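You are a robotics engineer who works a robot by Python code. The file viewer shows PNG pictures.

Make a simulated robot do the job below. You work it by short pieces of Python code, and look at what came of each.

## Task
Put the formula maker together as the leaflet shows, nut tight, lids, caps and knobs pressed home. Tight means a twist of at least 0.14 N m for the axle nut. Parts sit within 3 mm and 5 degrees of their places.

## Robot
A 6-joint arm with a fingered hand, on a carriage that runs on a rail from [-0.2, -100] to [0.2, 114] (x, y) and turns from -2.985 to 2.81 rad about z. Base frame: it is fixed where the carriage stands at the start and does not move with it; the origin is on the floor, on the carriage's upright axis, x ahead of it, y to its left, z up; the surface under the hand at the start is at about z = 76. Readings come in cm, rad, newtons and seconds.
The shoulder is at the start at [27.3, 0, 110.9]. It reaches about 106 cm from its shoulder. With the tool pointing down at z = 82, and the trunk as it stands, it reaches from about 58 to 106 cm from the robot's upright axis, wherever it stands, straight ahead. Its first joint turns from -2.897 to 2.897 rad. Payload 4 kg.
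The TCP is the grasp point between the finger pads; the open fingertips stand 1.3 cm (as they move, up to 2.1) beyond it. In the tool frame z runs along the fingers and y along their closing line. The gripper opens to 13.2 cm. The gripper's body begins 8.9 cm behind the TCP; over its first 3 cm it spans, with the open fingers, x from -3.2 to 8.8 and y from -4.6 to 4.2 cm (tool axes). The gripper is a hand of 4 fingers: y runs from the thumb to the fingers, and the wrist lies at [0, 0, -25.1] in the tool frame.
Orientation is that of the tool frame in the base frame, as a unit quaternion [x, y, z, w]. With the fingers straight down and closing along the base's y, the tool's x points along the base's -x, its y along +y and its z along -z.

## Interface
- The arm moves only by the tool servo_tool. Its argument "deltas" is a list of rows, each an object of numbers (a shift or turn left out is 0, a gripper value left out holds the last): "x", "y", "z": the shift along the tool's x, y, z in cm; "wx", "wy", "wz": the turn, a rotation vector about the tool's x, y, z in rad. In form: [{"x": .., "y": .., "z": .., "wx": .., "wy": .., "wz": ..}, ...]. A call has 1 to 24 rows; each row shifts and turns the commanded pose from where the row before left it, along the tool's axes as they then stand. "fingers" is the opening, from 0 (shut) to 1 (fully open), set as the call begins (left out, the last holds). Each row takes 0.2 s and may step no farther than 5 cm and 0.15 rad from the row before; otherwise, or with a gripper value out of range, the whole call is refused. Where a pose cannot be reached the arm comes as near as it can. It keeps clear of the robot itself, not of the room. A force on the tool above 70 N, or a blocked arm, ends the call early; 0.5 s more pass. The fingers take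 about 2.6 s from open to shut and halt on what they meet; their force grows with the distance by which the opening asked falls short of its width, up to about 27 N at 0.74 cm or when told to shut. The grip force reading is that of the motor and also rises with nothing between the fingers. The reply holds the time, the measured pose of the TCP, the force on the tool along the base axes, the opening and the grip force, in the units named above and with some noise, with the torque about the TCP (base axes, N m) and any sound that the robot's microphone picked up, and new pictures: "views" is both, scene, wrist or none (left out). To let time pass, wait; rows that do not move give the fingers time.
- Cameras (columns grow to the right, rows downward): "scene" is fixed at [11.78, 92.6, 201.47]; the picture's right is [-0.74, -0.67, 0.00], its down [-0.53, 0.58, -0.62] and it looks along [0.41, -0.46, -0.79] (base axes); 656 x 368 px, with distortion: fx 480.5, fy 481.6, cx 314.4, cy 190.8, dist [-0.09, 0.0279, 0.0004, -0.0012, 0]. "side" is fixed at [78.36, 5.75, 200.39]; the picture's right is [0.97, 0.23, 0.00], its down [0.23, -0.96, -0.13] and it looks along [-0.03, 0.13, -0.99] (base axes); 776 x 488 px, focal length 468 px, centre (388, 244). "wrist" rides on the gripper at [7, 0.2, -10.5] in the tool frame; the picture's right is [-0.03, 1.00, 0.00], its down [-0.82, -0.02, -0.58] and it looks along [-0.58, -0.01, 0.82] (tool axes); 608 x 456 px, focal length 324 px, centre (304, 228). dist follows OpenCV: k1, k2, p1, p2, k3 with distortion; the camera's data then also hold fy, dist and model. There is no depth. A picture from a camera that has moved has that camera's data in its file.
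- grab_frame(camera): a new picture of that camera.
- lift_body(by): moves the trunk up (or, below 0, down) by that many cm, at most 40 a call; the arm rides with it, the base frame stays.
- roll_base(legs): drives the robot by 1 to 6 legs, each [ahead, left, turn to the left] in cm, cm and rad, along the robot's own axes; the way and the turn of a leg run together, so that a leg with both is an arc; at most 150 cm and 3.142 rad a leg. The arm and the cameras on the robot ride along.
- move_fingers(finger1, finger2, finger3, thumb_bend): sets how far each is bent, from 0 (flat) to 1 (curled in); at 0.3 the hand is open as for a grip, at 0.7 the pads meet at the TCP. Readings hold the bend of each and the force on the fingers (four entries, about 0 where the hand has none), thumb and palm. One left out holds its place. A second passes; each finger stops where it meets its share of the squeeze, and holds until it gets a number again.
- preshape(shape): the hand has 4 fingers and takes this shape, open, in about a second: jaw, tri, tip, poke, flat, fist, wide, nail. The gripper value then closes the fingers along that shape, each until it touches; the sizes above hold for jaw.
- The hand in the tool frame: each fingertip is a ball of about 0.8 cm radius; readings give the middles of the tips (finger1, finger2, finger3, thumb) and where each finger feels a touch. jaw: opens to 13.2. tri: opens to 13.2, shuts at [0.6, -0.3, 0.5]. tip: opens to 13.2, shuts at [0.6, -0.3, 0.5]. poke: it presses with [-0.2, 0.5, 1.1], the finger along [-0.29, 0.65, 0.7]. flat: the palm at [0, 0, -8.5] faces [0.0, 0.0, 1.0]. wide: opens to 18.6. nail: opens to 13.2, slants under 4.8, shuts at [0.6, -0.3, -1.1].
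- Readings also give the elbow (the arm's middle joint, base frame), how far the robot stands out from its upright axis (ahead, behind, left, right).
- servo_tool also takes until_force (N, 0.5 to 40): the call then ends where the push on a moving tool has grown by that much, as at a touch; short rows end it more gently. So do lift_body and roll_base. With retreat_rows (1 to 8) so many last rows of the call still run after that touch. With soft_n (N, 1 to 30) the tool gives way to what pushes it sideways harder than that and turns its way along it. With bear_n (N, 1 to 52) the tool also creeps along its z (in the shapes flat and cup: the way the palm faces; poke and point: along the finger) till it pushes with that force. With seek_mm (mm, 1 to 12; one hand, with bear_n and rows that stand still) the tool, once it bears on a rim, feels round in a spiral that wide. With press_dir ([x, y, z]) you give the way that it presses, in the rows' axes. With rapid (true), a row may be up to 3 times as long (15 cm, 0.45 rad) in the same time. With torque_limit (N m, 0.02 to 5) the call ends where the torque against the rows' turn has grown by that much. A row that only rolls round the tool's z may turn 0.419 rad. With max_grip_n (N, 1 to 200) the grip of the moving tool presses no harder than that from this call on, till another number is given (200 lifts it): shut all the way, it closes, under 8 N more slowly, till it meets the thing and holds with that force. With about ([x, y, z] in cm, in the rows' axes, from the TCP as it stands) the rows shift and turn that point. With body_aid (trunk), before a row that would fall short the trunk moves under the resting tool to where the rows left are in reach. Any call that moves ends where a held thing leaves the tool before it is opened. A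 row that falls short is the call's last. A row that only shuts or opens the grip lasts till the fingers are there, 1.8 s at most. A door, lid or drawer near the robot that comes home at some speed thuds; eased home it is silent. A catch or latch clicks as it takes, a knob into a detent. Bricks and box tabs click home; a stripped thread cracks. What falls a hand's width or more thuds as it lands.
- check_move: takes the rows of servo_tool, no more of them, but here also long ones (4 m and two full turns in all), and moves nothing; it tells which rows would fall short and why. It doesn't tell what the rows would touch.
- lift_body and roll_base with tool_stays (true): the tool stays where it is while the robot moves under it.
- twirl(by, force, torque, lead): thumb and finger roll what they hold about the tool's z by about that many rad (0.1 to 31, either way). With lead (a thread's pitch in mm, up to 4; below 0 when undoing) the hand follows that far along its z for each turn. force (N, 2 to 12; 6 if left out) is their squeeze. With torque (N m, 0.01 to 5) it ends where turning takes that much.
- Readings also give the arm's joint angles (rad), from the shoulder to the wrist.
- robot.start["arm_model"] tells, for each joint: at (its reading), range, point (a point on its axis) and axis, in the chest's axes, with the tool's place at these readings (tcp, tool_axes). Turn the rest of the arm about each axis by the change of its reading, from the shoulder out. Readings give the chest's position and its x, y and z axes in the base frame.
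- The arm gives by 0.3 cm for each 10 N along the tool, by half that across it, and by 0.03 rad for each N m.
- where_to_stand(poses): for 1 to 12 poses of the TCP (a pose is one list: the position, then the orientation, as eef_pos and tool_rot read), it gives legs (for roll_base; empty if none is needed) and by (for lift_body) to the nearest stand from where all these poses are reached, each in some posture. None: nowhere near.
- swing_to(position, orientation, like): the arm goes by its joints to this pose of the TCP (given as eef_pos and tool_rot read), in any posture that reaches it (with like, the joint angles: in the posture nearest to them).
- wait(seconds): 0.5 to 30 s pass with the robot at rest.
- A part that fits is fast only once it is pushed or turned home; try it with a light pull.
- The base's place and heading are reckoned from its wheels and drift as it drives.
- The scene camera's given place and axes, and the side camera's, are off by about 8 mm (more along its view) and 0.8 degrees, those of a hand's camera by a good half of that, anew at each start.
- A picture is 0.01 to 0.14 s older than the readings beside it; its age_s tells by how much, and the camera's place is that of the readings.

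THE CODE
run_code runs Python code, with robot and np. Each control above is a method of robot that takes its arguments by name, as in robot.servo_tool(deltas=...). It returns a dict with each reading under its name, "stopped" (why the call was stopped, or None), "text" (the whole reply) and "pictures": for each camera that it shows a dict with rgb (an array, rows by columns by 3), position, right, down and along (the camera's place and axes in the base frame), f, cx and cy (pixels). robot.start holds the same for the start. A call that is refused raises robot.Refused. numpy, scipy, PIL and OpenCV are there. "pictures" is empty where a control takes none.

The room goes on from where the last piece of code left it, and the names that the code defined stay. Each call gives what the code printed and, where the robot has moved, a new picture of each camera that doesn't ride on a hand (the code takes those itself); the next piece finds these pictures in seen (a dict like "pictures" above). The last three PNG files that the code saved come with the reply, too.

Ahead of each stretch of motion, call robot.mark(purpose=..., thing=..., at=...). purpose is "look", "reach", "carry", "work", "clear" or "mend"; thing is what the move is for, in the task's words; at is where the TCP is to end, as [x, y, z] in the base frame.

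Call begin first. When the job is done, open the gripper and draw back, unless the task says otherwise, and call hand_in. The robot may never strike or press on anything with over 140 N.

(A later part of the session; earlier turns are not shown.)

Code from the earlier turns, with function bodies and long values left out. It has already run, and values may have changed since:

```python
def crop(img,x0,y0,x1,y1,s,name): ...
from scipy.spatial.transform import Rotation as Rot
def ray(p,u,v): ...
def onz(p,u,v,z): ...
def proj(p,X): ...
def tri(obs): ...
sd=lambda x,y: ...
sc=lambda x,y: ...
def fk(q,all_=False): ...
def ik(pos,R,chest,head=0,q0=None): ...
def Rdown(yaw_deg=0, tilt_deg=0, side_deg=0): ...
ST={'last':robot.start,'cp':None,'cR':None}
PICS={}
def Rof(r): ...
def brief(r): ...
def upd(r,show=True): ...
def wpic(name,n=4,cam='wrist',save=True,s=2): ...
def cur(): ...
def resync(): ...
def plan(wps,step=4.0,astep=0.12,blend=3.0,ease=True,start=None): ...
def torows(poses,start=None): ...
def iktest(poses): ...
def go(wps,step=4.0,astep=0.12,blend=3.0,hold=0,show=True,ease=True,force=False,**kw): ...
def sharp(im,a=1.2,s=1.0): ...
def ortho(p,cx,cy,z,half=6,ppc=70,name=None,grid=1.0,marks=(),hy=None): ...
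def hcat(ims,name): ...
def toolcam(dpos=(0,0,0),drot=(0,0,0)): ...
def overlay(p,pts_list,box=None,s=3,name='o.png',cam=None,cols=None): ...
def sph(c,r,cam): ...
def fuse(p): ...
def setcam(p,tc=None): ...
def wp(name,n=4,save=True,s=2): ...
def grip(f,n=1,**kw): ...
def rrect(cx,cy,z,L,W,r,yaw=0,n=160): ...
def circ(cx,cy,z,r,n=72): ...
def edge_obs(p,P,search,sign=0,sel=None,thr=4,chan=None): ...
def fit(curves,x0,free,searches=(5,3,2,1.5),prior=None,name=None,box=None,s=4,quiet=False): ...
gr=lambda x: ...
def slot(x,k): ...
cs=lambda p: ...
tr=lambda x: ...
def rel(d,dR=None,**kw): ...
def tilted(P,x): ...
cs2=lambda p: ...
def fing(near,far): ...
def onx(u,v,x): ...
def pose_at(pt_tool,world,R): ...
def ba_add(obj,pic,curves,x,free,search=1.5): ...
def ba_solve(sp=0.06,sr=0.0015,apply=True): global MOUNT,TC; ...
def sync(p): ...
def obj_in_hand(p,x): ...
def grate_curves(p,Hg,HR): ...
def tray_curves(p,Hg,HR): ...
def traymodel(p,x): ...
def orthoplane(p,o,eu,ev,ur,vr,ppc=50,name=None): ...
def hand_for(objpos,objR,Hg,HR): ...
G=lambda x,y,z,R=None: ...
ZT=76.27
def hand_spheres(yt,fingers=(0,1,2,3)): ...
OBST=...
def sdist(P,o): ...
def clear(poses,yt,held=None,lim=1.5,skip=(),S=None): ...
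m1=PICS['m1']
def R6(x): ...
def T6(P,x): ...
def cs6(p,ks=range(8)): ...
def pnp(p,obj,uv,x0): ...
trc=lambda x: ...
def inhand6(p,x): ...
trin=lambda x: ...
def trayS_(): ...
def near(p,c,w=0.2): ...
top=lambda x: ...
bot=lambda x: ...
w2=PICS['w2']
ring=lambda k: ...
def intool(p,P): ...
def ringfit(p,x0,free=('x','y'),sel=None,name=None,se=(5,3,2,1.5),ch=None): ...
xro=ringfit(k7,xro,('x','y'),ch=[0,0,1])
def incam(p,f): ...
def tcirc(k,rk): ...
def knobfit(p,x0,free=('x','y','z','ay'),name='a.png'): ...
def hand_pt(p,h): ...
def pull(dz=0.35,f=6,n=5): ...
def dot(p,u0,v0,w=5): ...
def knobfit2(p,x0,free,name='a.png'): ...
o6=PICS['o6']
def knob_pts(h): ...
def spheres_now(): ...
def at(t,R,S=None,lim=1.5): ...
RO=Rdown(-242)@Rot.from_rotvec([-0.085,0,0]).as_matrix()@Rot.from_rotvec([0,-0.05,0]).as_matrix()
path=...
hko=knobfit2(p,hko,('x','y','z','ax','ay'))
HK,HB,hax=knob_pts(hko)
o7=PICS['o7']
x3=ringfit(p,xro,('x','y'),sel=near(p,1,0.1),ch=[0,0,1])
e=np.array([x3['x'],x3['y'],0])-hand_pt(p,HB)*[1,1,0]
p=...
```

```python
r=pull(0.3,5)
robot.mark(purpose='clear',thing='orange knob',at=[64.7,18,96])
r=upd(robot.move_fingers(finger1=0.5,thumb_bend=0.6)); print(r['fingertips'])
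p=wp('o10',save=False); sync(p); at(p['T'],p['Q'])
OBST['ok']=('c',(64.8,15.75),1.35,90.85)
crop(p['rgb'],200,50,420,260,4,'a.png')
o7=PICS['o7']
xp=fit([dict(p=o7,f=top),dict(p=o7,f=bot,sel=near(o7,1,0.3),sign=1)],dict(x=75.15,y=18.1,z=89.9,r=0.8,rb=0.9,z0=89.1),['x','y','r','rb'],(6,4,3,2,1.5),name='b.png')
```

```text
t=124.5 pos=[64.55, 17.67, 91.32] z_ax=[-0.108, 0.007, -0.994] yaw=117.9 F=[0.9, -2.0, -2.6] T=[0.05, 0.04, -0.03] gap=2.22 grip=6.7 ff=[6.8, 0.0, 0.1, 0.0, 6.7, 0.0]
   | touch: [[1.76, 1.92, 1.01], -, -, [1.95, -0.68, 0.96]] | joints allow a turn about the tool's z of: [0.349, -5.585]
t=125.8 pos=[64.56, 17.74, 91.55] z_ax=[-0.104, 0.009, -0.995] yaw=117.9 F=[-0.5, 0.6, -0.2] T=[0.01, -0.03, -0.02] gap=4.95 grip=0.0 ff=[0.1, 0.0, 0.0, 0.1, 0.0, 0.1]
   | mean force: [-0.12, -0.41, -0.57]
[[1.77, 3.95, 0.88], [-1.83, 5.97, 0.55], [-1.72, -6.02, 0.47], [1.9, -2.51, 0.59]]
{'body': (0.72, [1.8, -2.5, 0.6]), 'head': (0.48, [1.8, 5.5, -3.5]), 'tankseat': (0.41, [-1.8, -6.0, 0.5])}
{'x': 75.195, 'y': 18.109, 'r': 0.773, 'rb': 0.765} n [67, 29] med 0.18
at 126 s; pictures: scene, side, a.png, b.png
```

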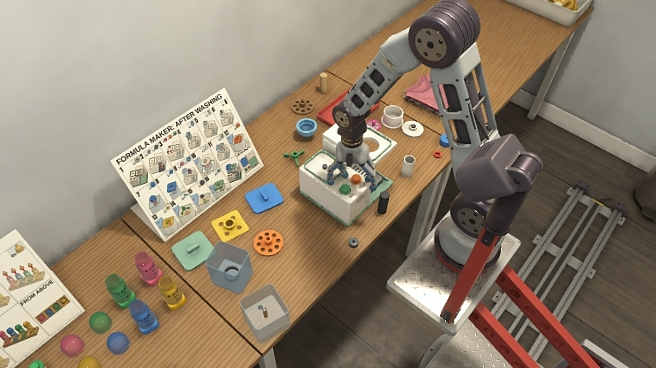

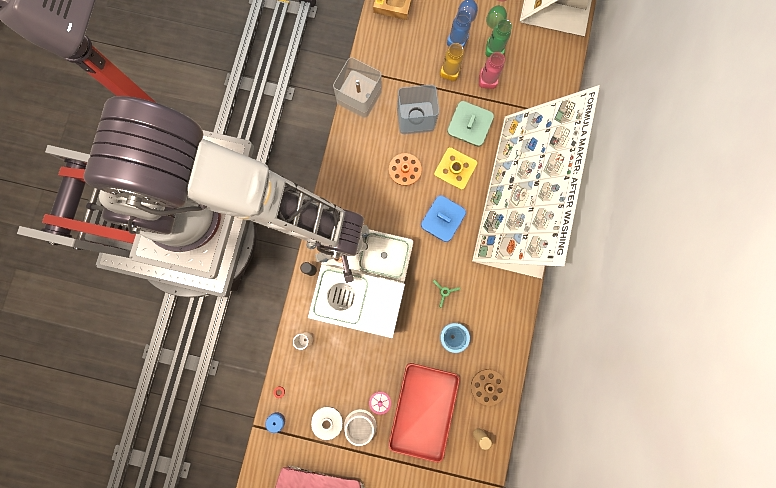

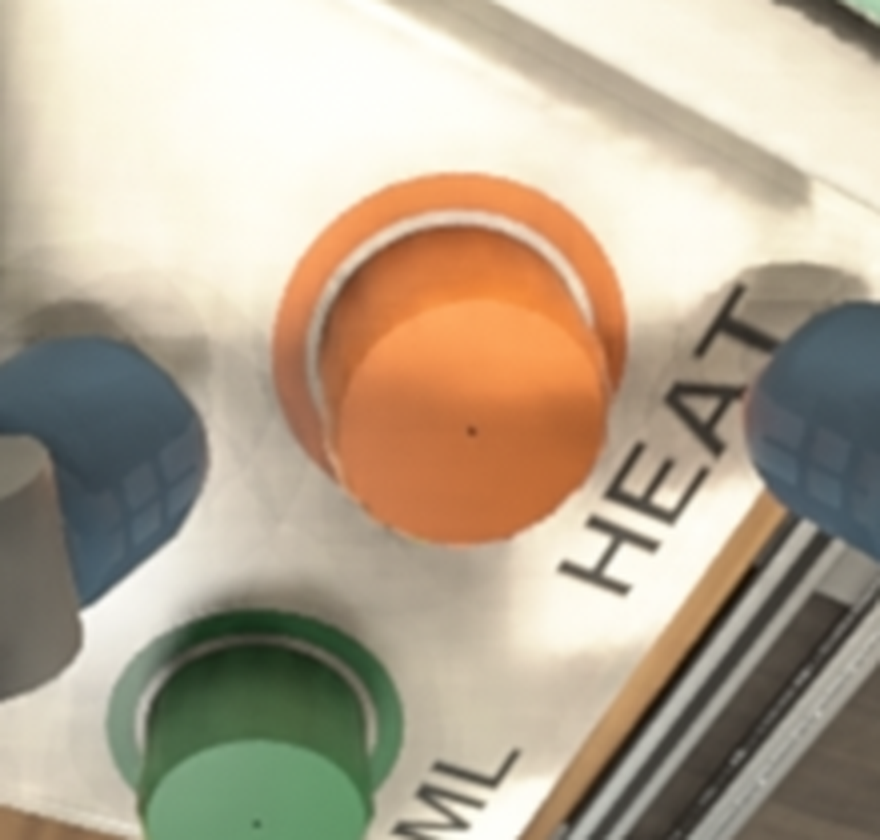

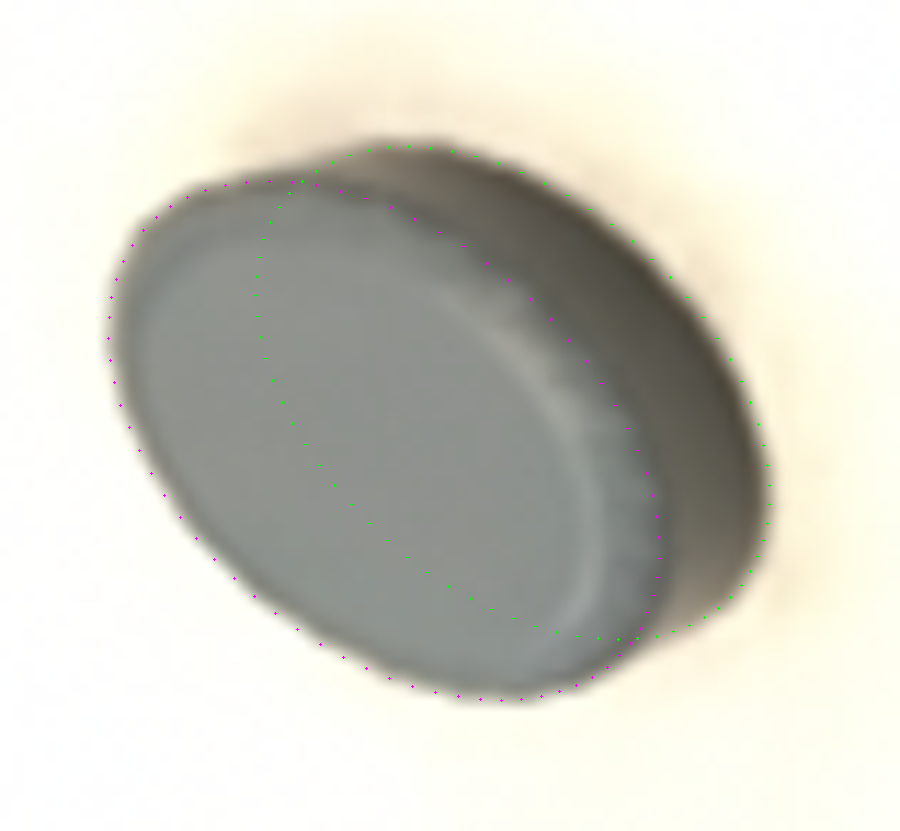

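```python
p=PICS['o10']; RS=Rdown(-232); NP=(1.82,0,0)
p1=[(p['T']+[0.3,0.6,3],None),(p['T']+[0.3,0.5,8],Rdown(-240))]
p2=[((63,8,100),None),pose_at(NP,(58,-15,97),RS),pose_at(NP,(57,-21.1,88),RS),pose_at(NP,(57,-21.1,80.5),RS)]
b=clear(plan(p1+p2,blend=[1.5,3,5,4,3]),0,S=spheres_now(),lim=1.8)
robot.mark(purpose='reach',thing='red seal',at=pose_at(NP,(57,-21.1,77.6),RS)[0].tolist())
poses=plan(p1+p2,blend=[1.5,3,5,4,3],step=[2,3,4,4.5,4,3])
def run(poses,show=True,**kw):
    e,qs=iktest(poses)
    if e>0.15: print(qs); raise RuntimeError('ik')
    r=robot.servo_tool(deltas=torows(poses),**kw); upd(r,show or bool(r['stopped']))
    if r['stopped'] or 'bear_n' in kw or 'soft_n' in kw: resync()
    else: ST['cp'],ST['cR']=poses[-1][0].copy(),poses[-1][1].copy()
    return r
r=run(poses[:4],show=False)
r=run(poses[4:],fingers=0.3)
p=wp('s1'); print(r['fingertips'])
```

```text
clearance 16 rows {'body': (1.66, 0, [1.8, -2.5, 0.6]), 'head': (0.66, 0, [1.8, 5.3, -2.4]), 'seat': (1.11, 8, [-1.8, -6.0, 0.5]), 'tankseat': (0.98, 0, [-1.8, -6.0, 0.5]), 'ok': (1.24, 0, [1.8, 4.0, 0.9])}
t=130.0 pos=[55.97, -19.44, 80.43] z_ax=[0.001, -0.003, -1.0] yaw=128.4 F=[0.0, 0.1, -0.2] T=[-0.02, 0.02, -0.01] gap=4.02 grip=0.0 ff=[0.0, 0.0, 0.1, 0.0, 0.1, 0.0]
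   | joints allow a turn about the tool's z of: [1.396, -4.538]
[[1.79, 2.81, 0.46], [-1.82, 2.83, 0.54], [-1.84, -2.84, 0.54], [1.88, -2.78, 0.46]]
at 130 s; pictures: scene, side, s1.png
```

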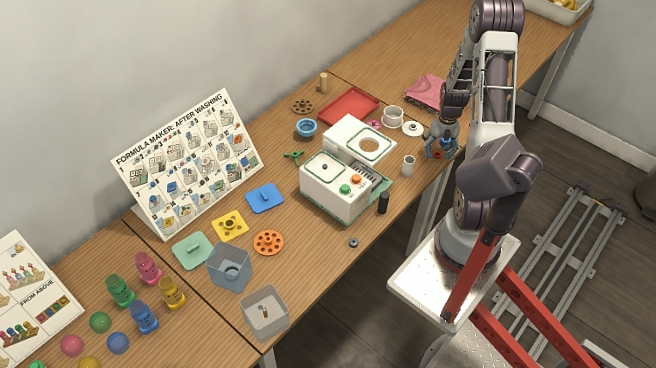

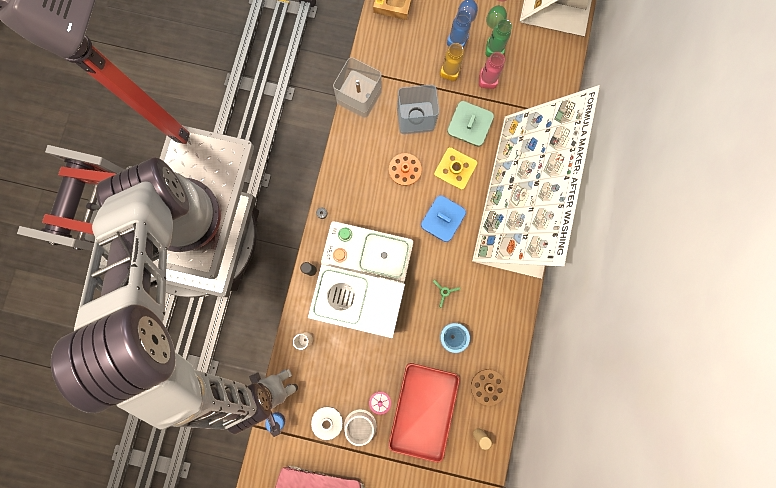

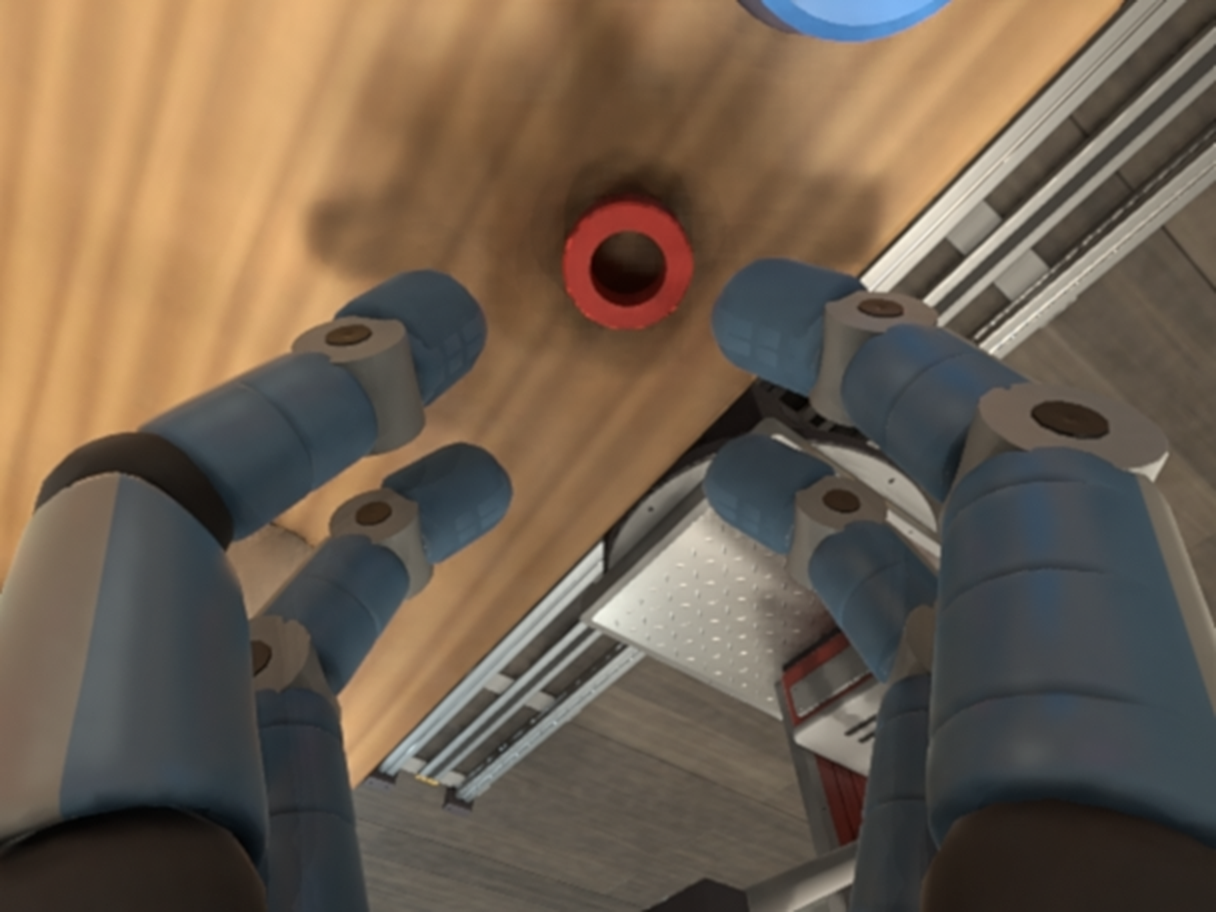

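```python
s1=PICS['s1']; c=onz(s1,628/2,268/2,77.2); red=[-1,1,0]
xs=fit([dict(p=s1,f=lambda x:circ(x['x'],x['y'],x['z'],x['ri']),sign=1),dict(p=s1,f=top,chan=red,sign=1,sel=near(s1,-1,0)),
        dict(p=s1,f=lambda x:circ(x['x'],x['y'],ZT,x['rb']),chan=[-1,0,0],sign=-1,sel=near(s1,-1,0.5))],dict(x=c[0],y=c[1],z=77.2,r=1.4,ri=0.82,rb=0.82),['x','y','r','ri','z'],(4,3,2,1.5),name='a.png')
print(tri([(s1,628/2,268/2),(m1,826.5/2,644/2)]))
crop(sharp(s1['rgb'],0.5),270,85,360,175,10,'b.png')
```

```text
{'x': 56.577, 'y': -21.274, 'r': 1.387, 'ri': 0.83, 'z': 76.993} n [72, 36, 23] med 0.08
(array([ 56.55, -21.25,  76.76]), [0.0, 0.0])
at 130 s; pictures: a.png, b.png
```

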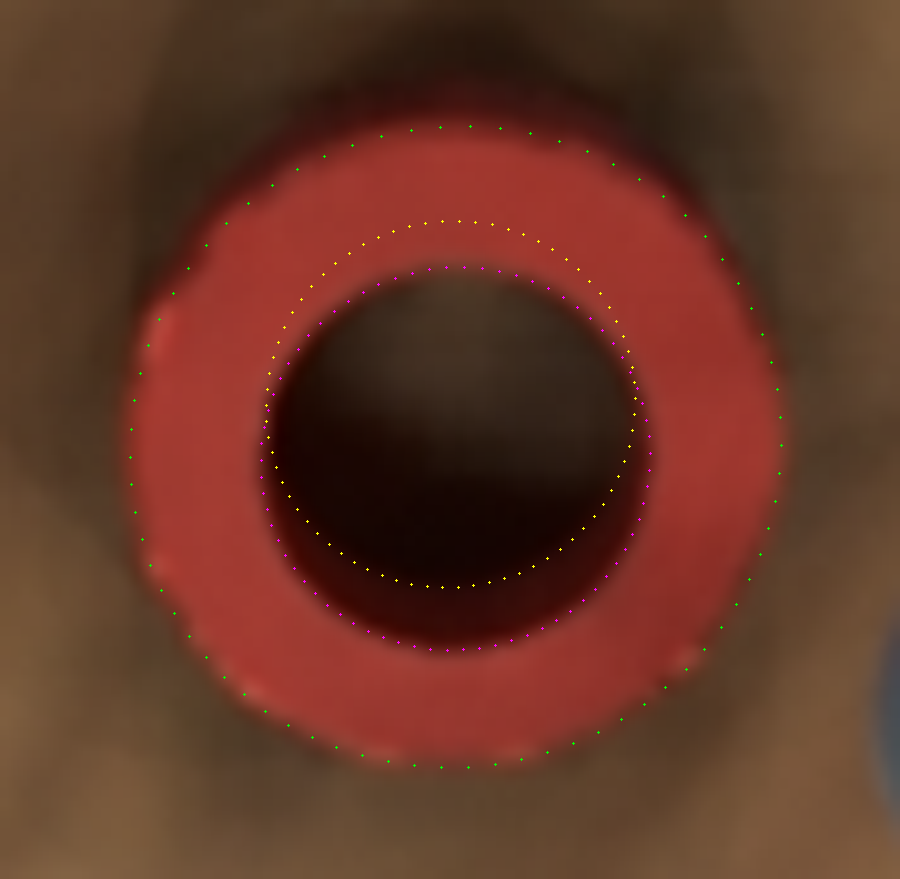

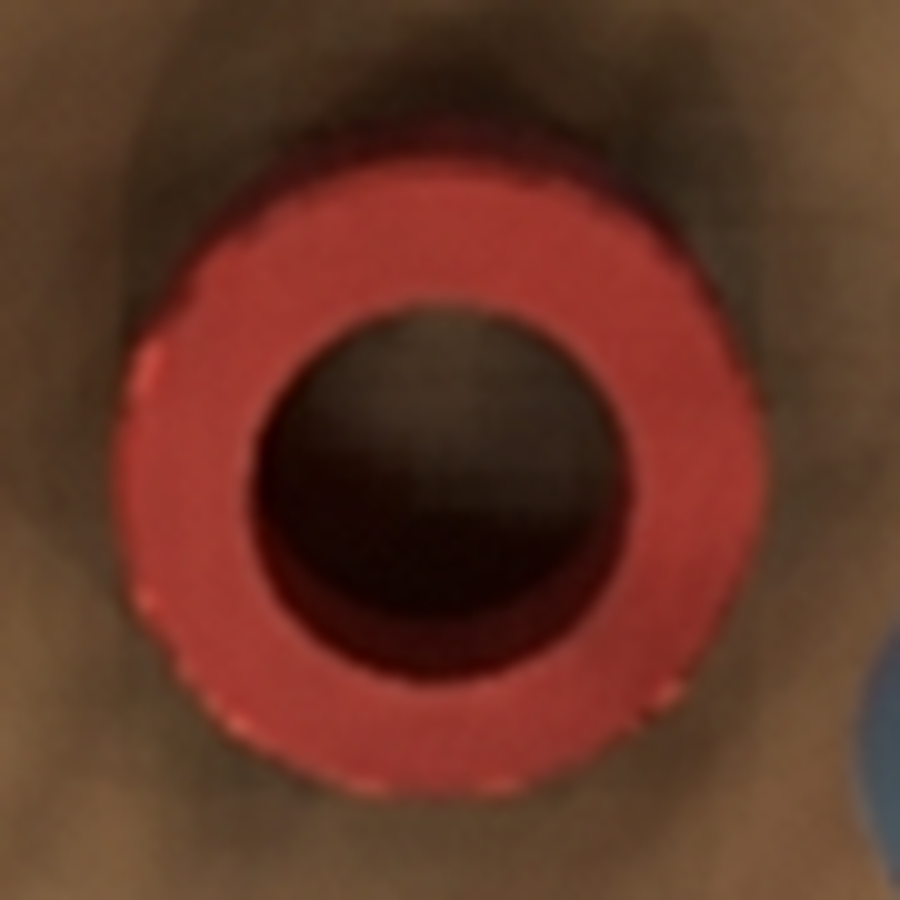

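```python
d=np.array([xs['x'],xs['y'],77.9])-hand_pt(s1,NP)
p0,R0=cur()
r=go([(p0+d,None),(p0+d+[0,0,-0.7],None)],step=[0.5,0.12],blend=0,ease=False,until_force=3,fingers=0.27)
p=wp('s2',save=False); print(p['T'],r['fingertips'])
xs2=fit([dict(p=p,f=lambda x:circ(x['x'],x['y'],x['z'],x['ri']),sign=1)],xs,['x','y'],(6,4,3,2,1.5)); print(intool(p,[xs2['x'],xs2['y'],xs2['z']]))
crop(p['rgb'],200,70,420,280,4,'a.png')
```

```text
t=132.8 pos=[55.48, -19.98, 77.52] z_ax=[0.001, -0.003, -1.0] yaw=128.4 F=[0.2, -0.5, -0.2] T=[0.02, 0.0, 0.01] gap=3.46 grip=0.0 ff=[0.0, 0.1, 0.3, 0.1, 0.1, 0.1] STOP:stopped in row 12: the force on the tool changed by as much as was asked; the commanded pose now lies on the row's line, as far along as the tool got
   | joints allow a turn about the tool's z of: [1.396, -4.538] | stopped in row 12: the force on the tool changed by as much as was asked; the commanded pose now lies on the row's line, as far along as the tool got
[ 55.45 -19.95  77.5 ] [[1.88, 2.6, 0.51], [-1.76, 2.6, 0.44], [-1.8, -2.59, 0.48], [1.95, -2.65, 0.61]]
{'x': 56.53, 'y': -21.211} n [72] med 0.09
[ 1.66 -0.07  0.51]
at 133 s; pictures: scene, side, a.png
```

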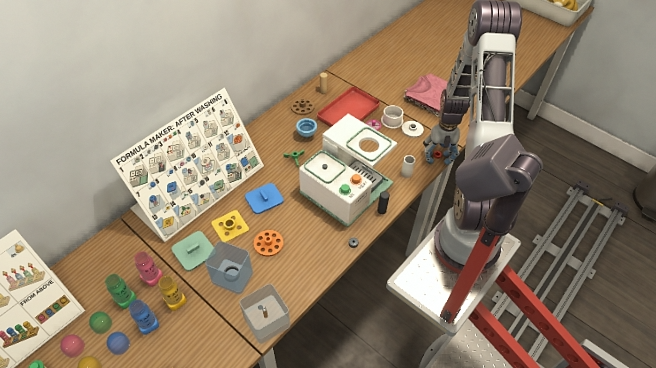

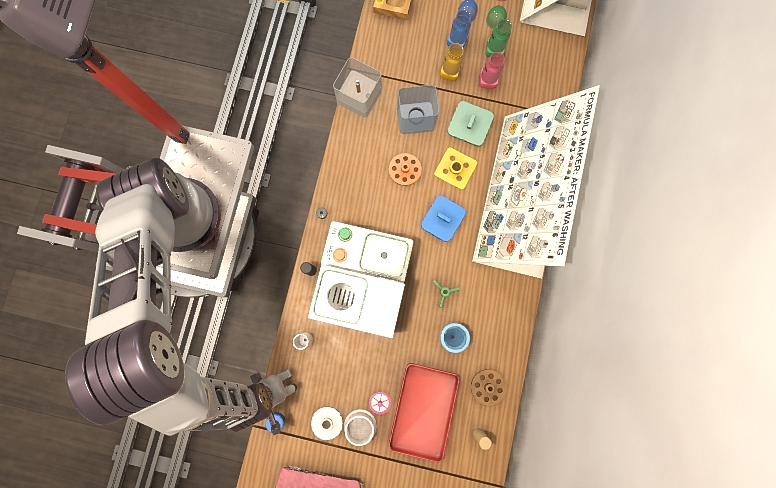

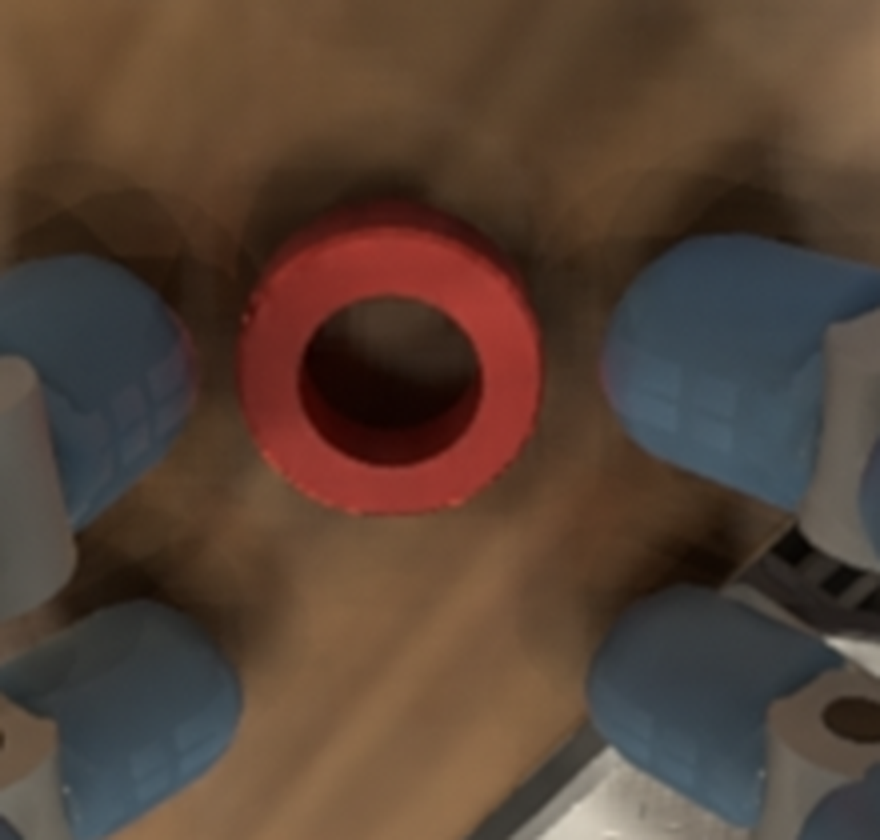

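```python
r=robot.servo_tool(deltas=[dict(x=-0.17,y=-0.05),dict(z=0.12)]); upd(r); resync()
r=grip(0.0,n=8,max_grip_n=9); print(r['fingertips'])
p=wp('s3',save=False); print(p['T'])
crop(p['rgb'],200,70,420,280,4,'a.png')
```

```text
t=133.4 pos=[55.43, -19.89, 77.39] z_ax=[0.001, -0.003, -1.0] yaw=128.4 F=[-1.2, 1.7, 4.5] T=[0.03, 0.05, 0.01] gap=3.46 grip=0.2 ff=[0.6, 1.1, 1.3, 0.0, 0.5, 0.0]
   | touch: [[1.63, 2.5, 1.45], [-2.04, 2.52, 1.46], [-2.01, -2.64, 1.32], [1.38, -2.88, 1.6]] | joints allow a turn about the tool's z of: [1.396, -4.538]
t=135.5 pos=[55.47, -19.93, 77.35] z_ax=[0.002, -0.005, -1.0] yaw=128.4 F=[0.2, -0.1, 2.0] T=[-0.02, -0.07, 0.03] gap=1.42 grip=8.9 ff=[8.7, 0.0, 0.0, 0.0, 9.4, 0.0]
   | mean force: [0.33, 0.21, 2.73] | touch: [[1.82, 1.34, 0.6], -, -, [1.79, -1.34, 0.78]] | joints allow a turn about the tool's z of: [1.396, -4.538]
[[1.82, 1.87, 0.46], [-1.85, 0.62, 0.45], [-1.8, -0.61, 0.45], [1.87, -1.85, 0.4]]
[ 55.46 -19.96  77.43]
at 136 s; pictures: scene, side, a.png
```

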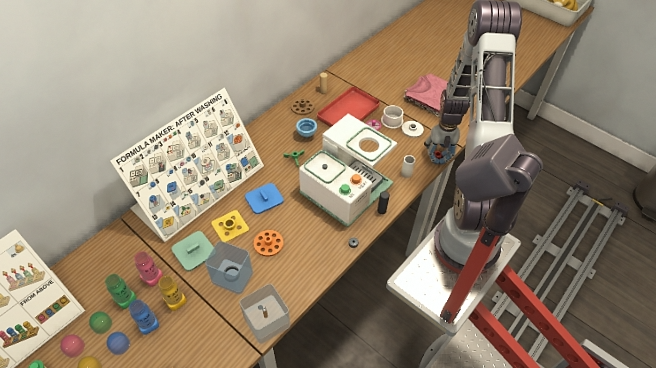

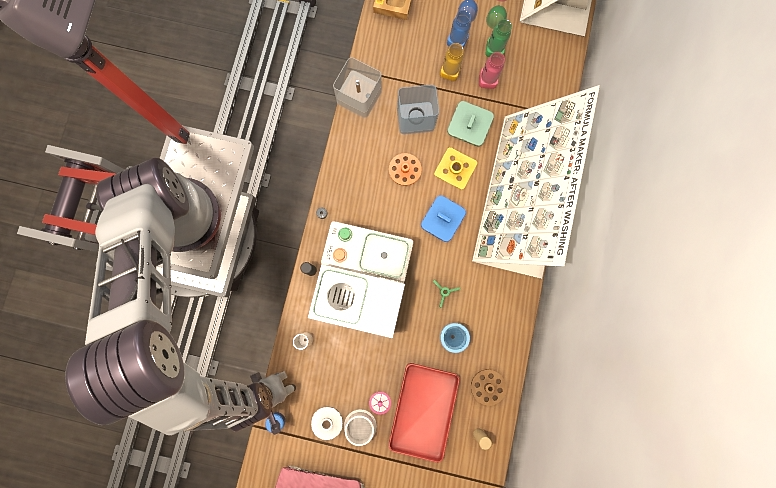

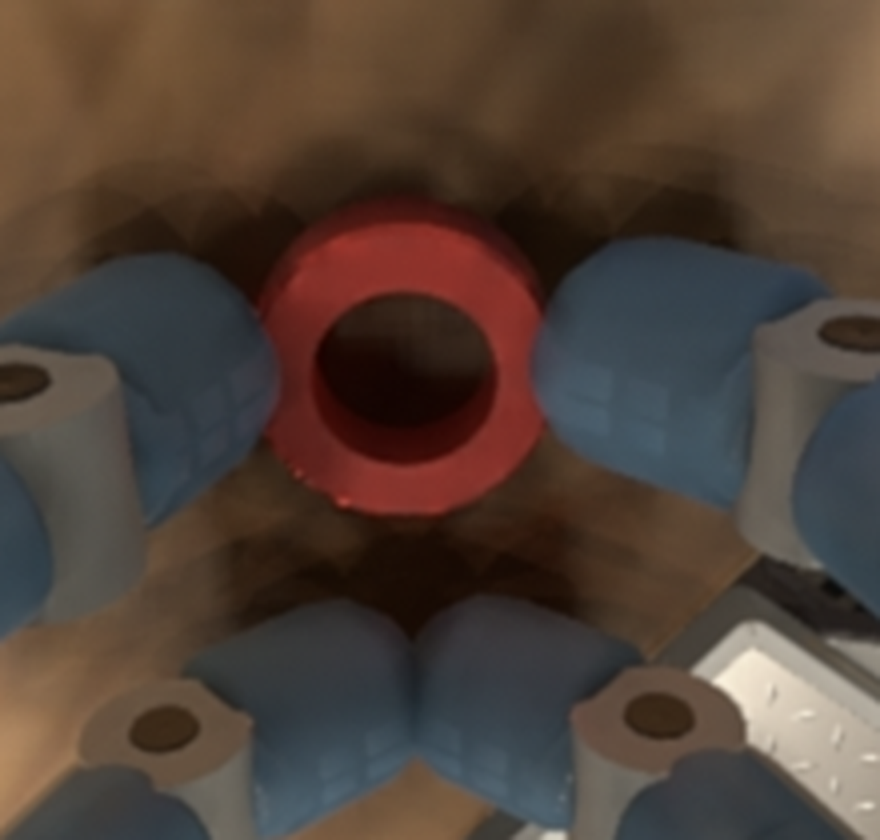

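```python
s3=PICS['s3']
def sealfit(p,x0,free=('x','y','z','ay','ax'),name='b.png',se=(3,2,1.5)):
    ty=lambda P:(P-p['T'])@p['Q'][:,1]
    return fit([dict(p=p,f=incam(p,tcirc(None,'ri')),chan=[1,-1,0],sign=1),dict(p=p,f=incam(p,tcirc(None,'r')),chan=red,sign=1,sel=lambda P,x:near(p,-1,0.4)(P,x)),
      dict(p=p,f=incam(p,tcirc('h','r')),chan=red,sign=1,sel=near(p,1,0.5),thr=2)],x0,list(free),se,name=name)
hs0=sealfit(s3,dict(x=1.82,y=0.05,z=0.42,r=1.39,ri=0.83,h=0.75,ax=0,ay=0),('x','y','z','h'),name=None)
robot.mark(purpose='carry',thing='red seal',at=[74,19.5,90.4])
r=rel([0,0,3.0],step=0.8); print(r['fingertips'])
p=wp('s4',save=False); hs=sealfit(p,hs0)
```

```text
{'x': 1.705, 'y': 0.056, 'z': 0.453, 'h': 0.828} n [61, 26, 24] med 0.19
t=136.9 pos=[55.42, -19.78, 80.32] z_ax=[0.002, -0.005, -1.0] yaw=128.4 F=[-0.2, 0.3, 0.8] T=[-0.03, 0.03, -0.03] gap=1.41 grip=8.7 ff=[8.4, 0.1, 0.0, 0.0, 8.5, 0.1]
   | touch: [[1.94, 1.5, 0.62], -, -, [1.88, -1.34, 0.55]] | joints allow a turn about the tool's z of: [1.396, -4.538]
[[1.82, 1.87, 0.46], [-1.86, 0.5, 0.41], [-1.8, -0.61, 0.45], [1.86, -1.79, 0.48]]
{'x': 1.689, 'y': 0.068, 'z': 0.538, 'ay': -0.002, 'ax': 0.026} n [51, 26, 24] med 0.19
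at 137 s; pictures: scene, side, b.png
```

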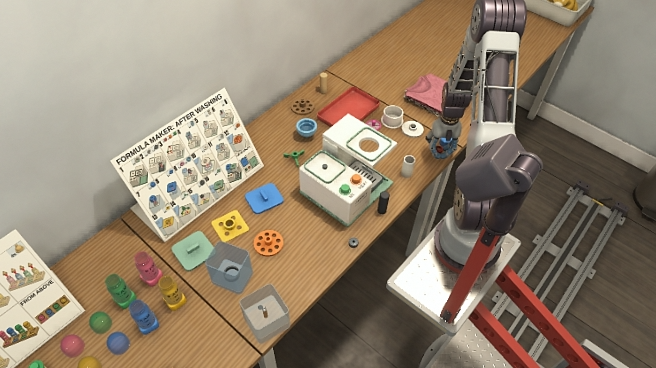

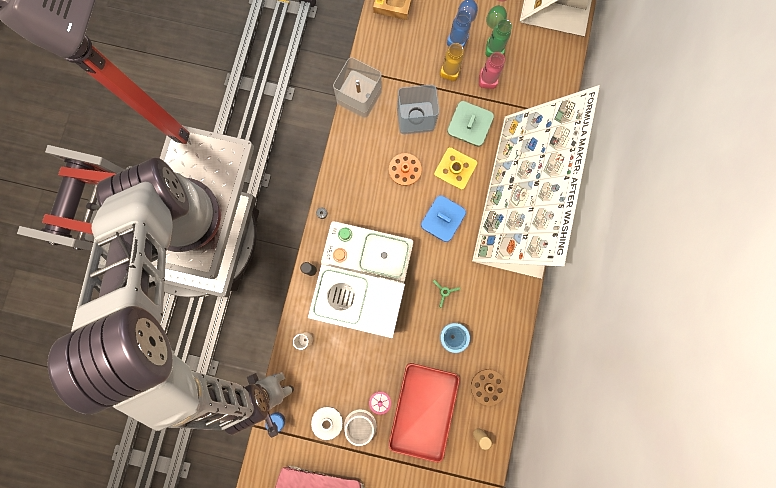

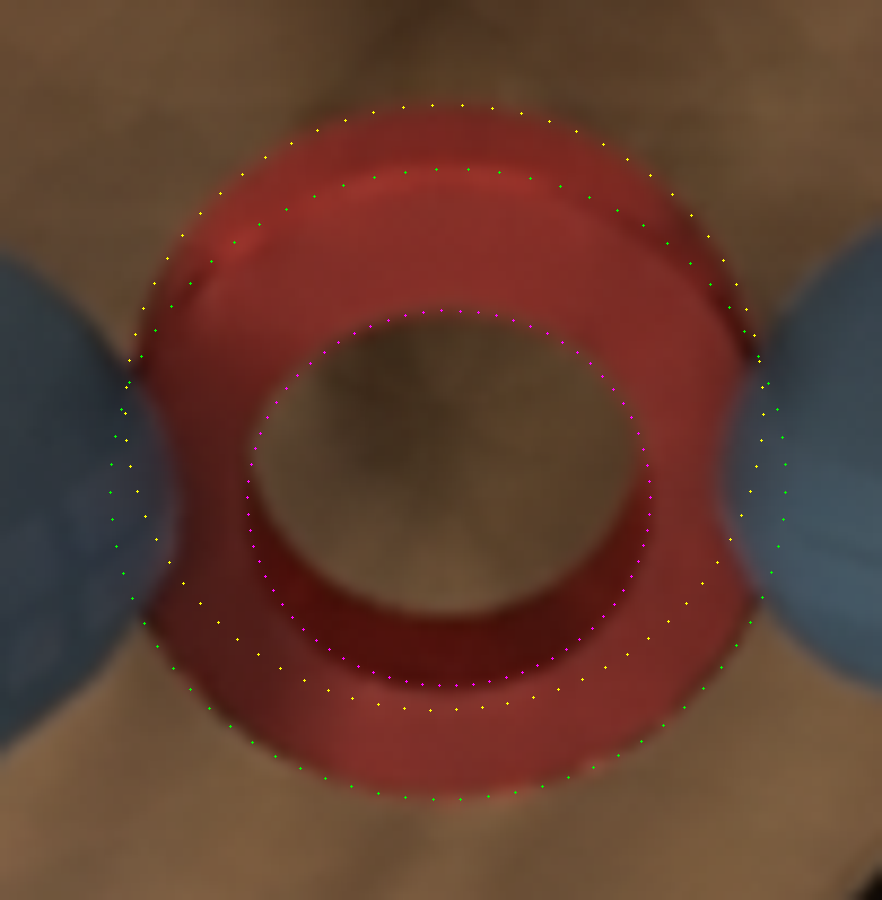

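```python
hcat([ortho(w2,75.2,18,90.05,6,60),ortho(o7,75.2,18,90.05,6,60)],'a.png')
for k in('tankseat',): OBST.pop(k,None)
```

```text
at 137 s; pictures: a.png
```

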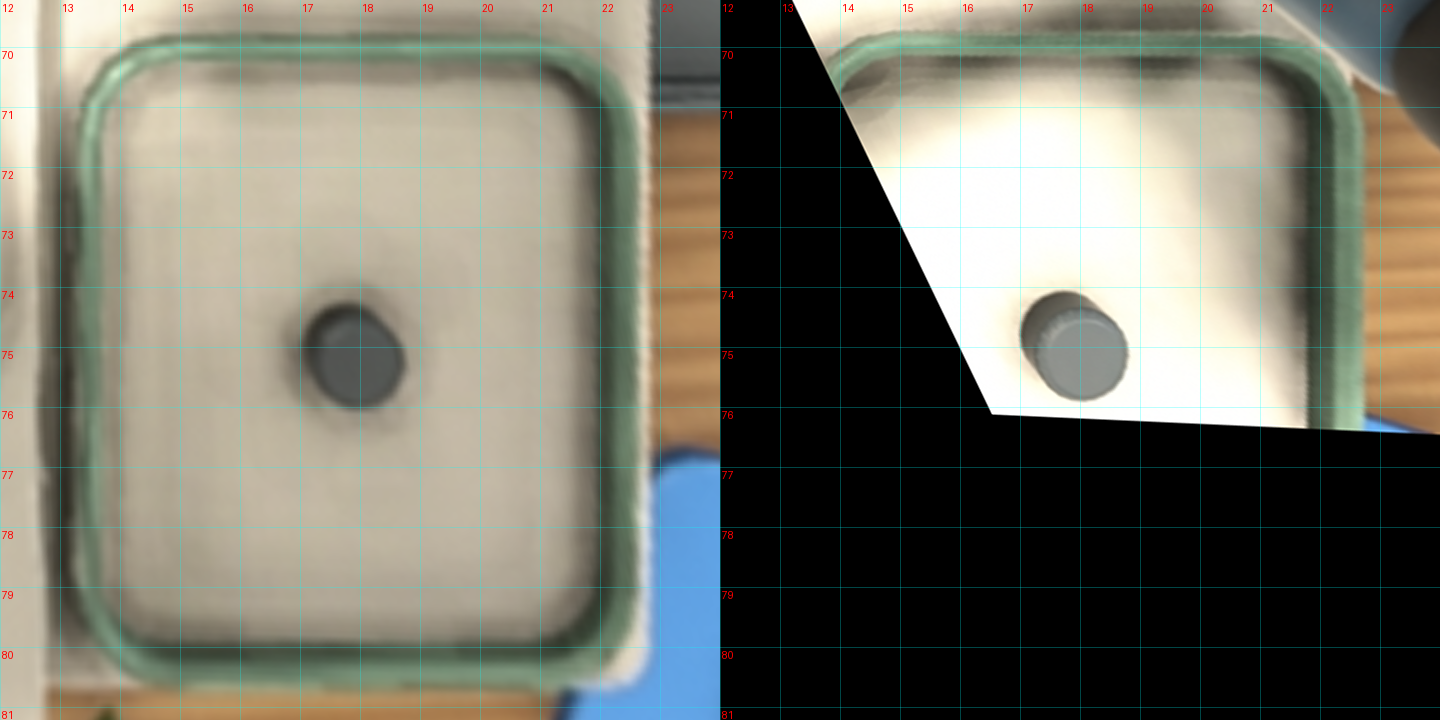

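```python
p=wpic('S7',cam='scene',save=True); p=wpic('C7',cam='side',save=True)
```

```text
at 137 s; pictures: S7.png, C7.png
```

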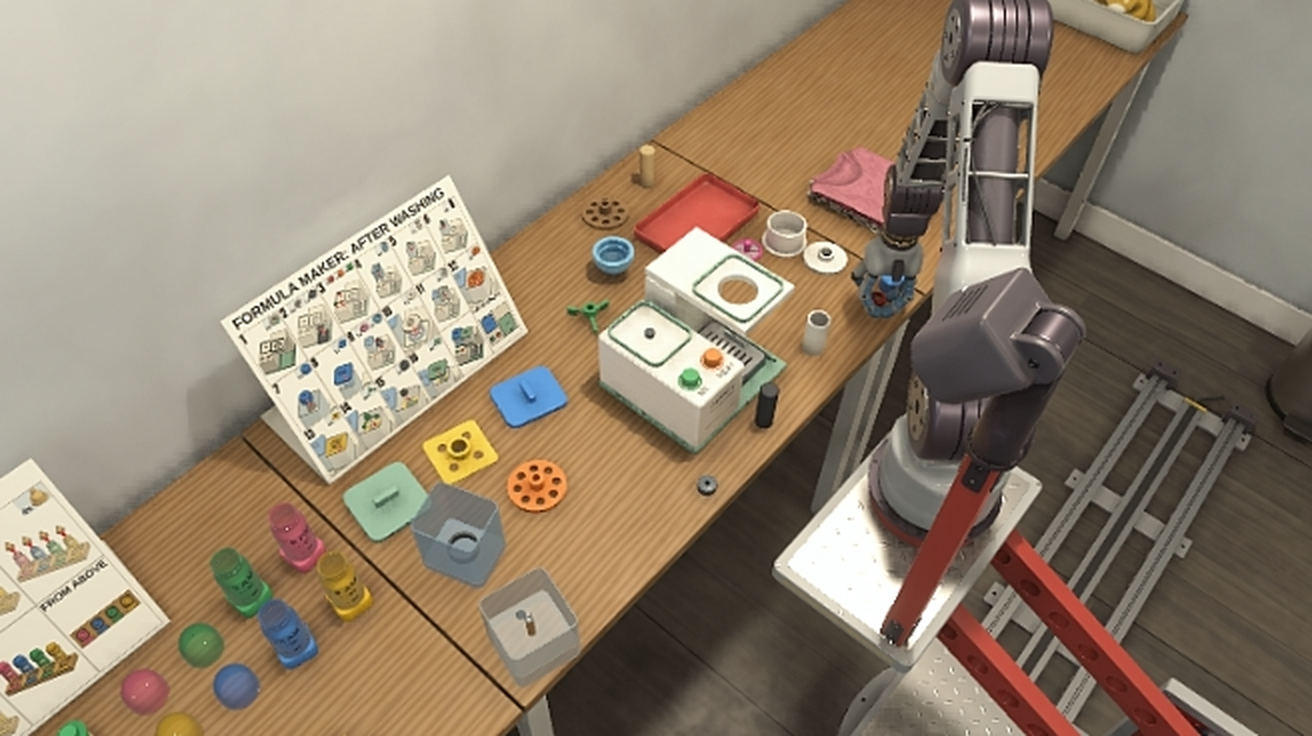

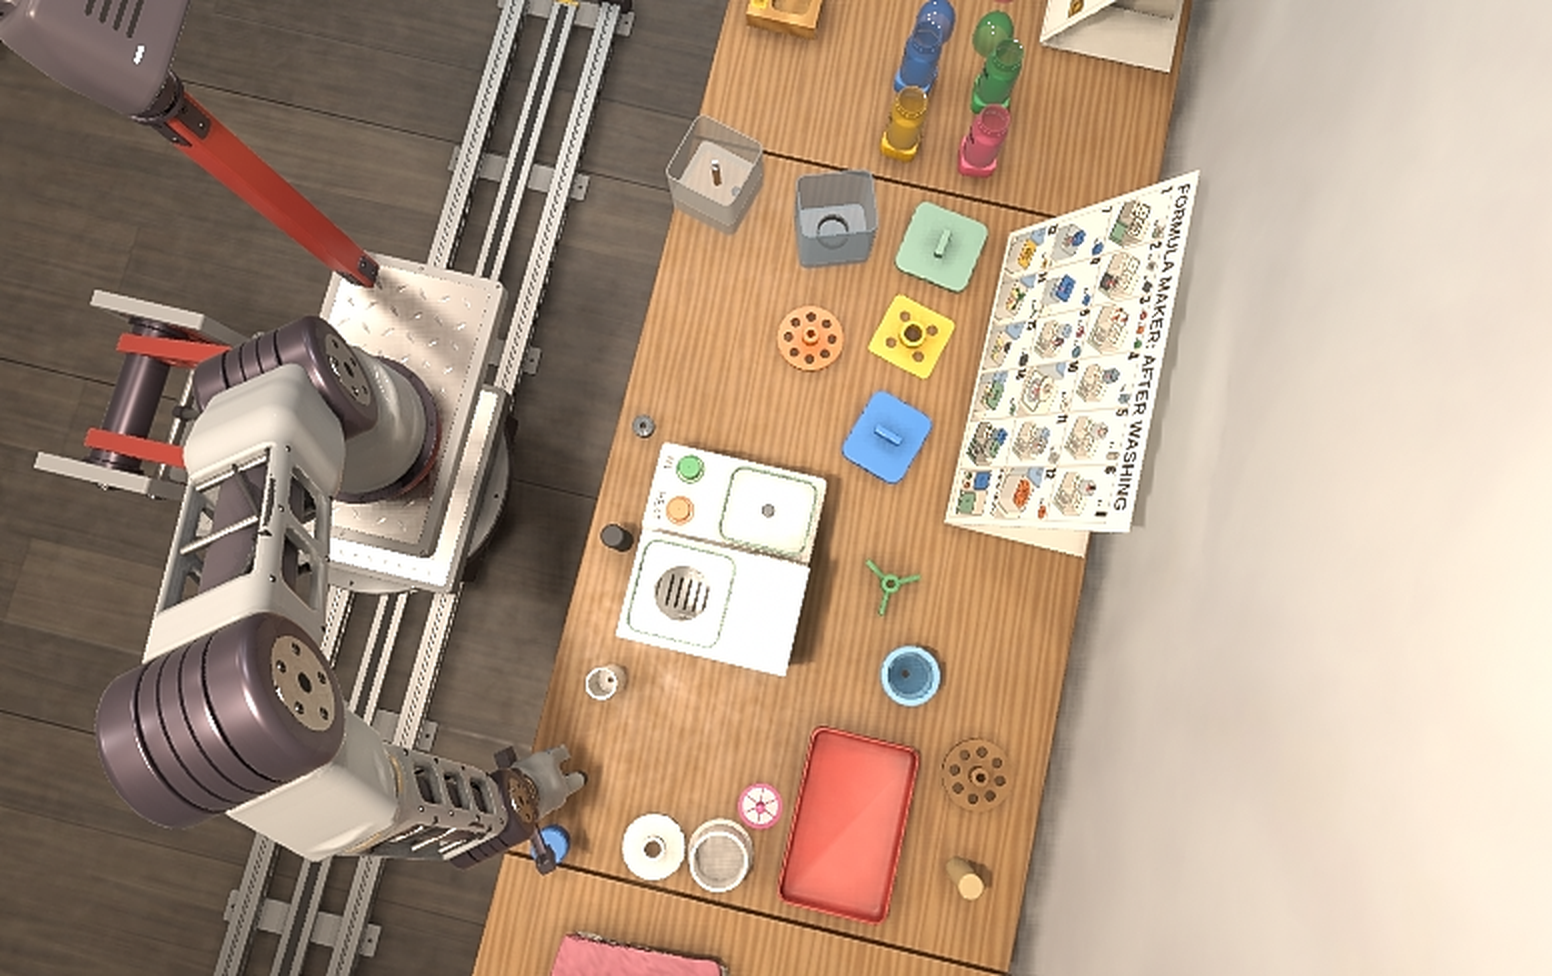

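```python
R=Rdown(-218)
HS=np.array([1.69,0.07,1.33])
tp,_=pose_at(HS,(75.2,18.08,89.95+5.3),R)
W=[((55.8,-19.0,86),None),((60.5,-9,100),Rdown(-226)),((tp[0]-1,tp[1]-1.5,100),R),(tp,R)]
P=plan(W,step=4.0,blend=[3,6,3]); clear(P,[1.9,.6,.6,1.9],held=np.array([[1.69,0,0.5,1.5]]),lim=3)
at(pose_at(HS,(75.2,18.08,89.1),R)[0],R)
robot.mark(purpose='carry',thing='red seal',at=[float(v) for v in pose_at(HS,(75.2,18.08,89.1),R)[0]])
r=go(W,step=4.0,blend=[3,6,3])
p=wp('s5')
```

```text
clearance 15 rows {'seat': (2.1, 11, [1.7, 0.0, 0.5]), 'head': (2.8, 11, [1.7, 0.0, 0.5])}
{'body': (0.05, [1.8, -1.8, 0.5]), 'head': (0.8, [1.8, 4.9, -4.5])}
t=140.3 pos=[74.07, 19.28, 96.81] z_ax=[0.003, 0.001, -1.0] yaw=141.9 F=[0.0, 0.1, 0.3] T=[0.02, -0.01, 0.0] gap=1.4 grip=8.4 ff=[8.4, 0.0, 0.1, 0.1, 8.5, 0.1]
   | touch: [[1.96, 1.42, 0.59], -, -, [1.84, -1.28, 0.54]] | joints allow a turn about the tool's z of: [0.698, -5.236]
at 140 s; pictures: scene, side, s5.png
```

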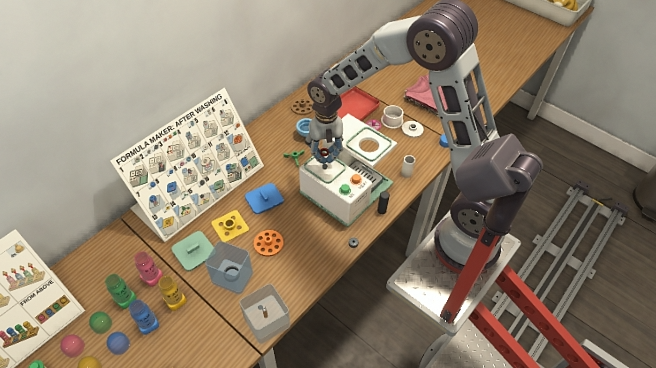

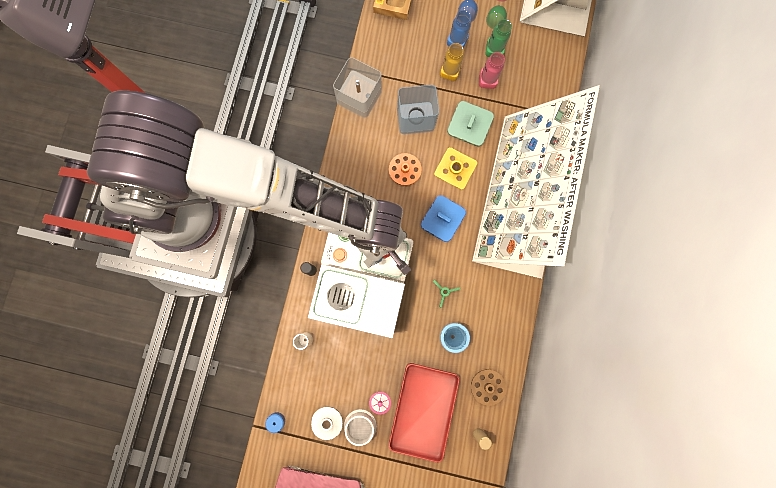

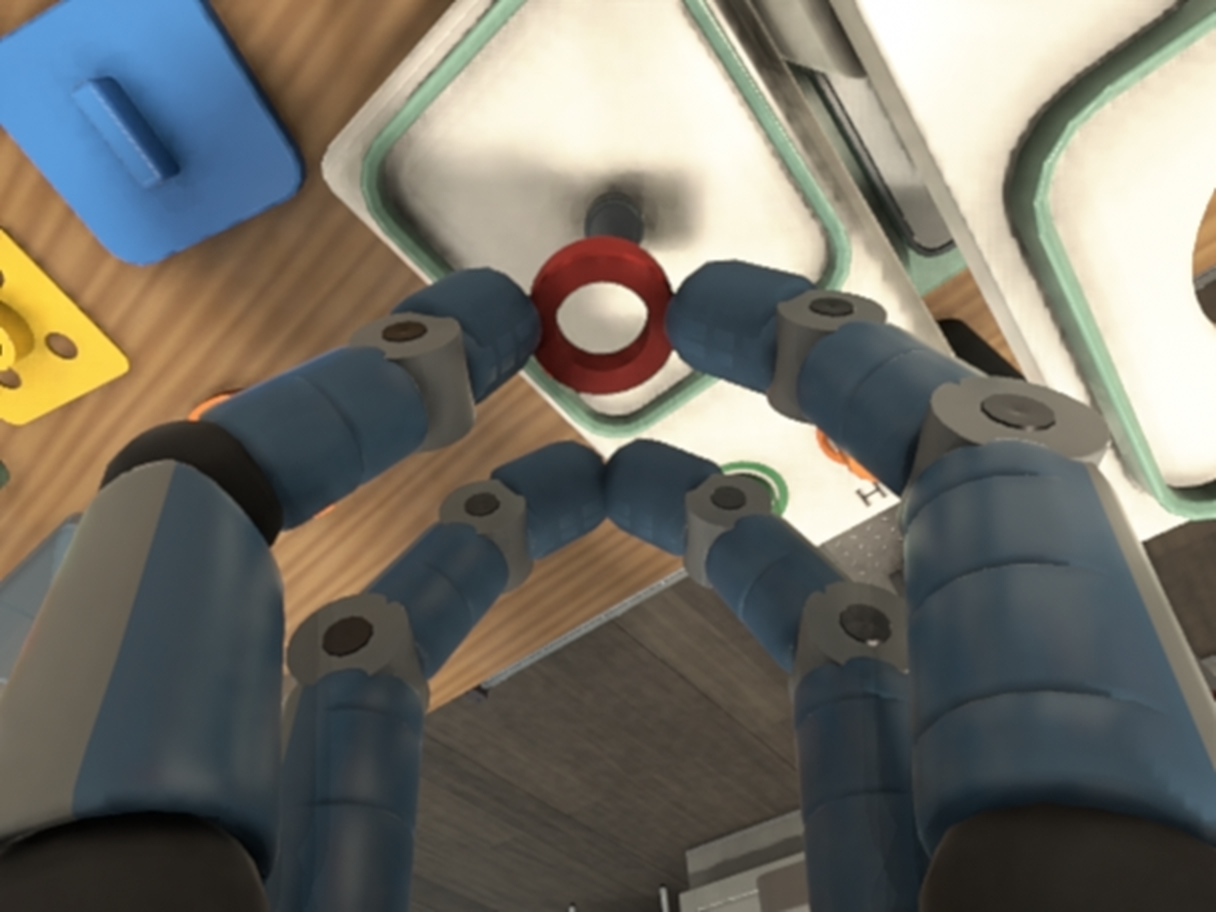

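```python
hs=sealfit(p,hs,name='b.png')
overlay(p,[circ(75.2,18.08,89.95,0.77),circ(75.2,18.08,89.1,0.77)],(270,80,345,140),12,'a.png')
print(p['T'],p['Q'][:,2])
```

```text
{'x': 1.671, 'y': 0.066, 'z': 0.748, 'ay': -0.052, 'ax': 0.049} n [42, 26, 24] med 0.24
[74.1  19.29 96.85] [ 0.  0. -1.]
at 140 s; pictures: b.png, a.png
```

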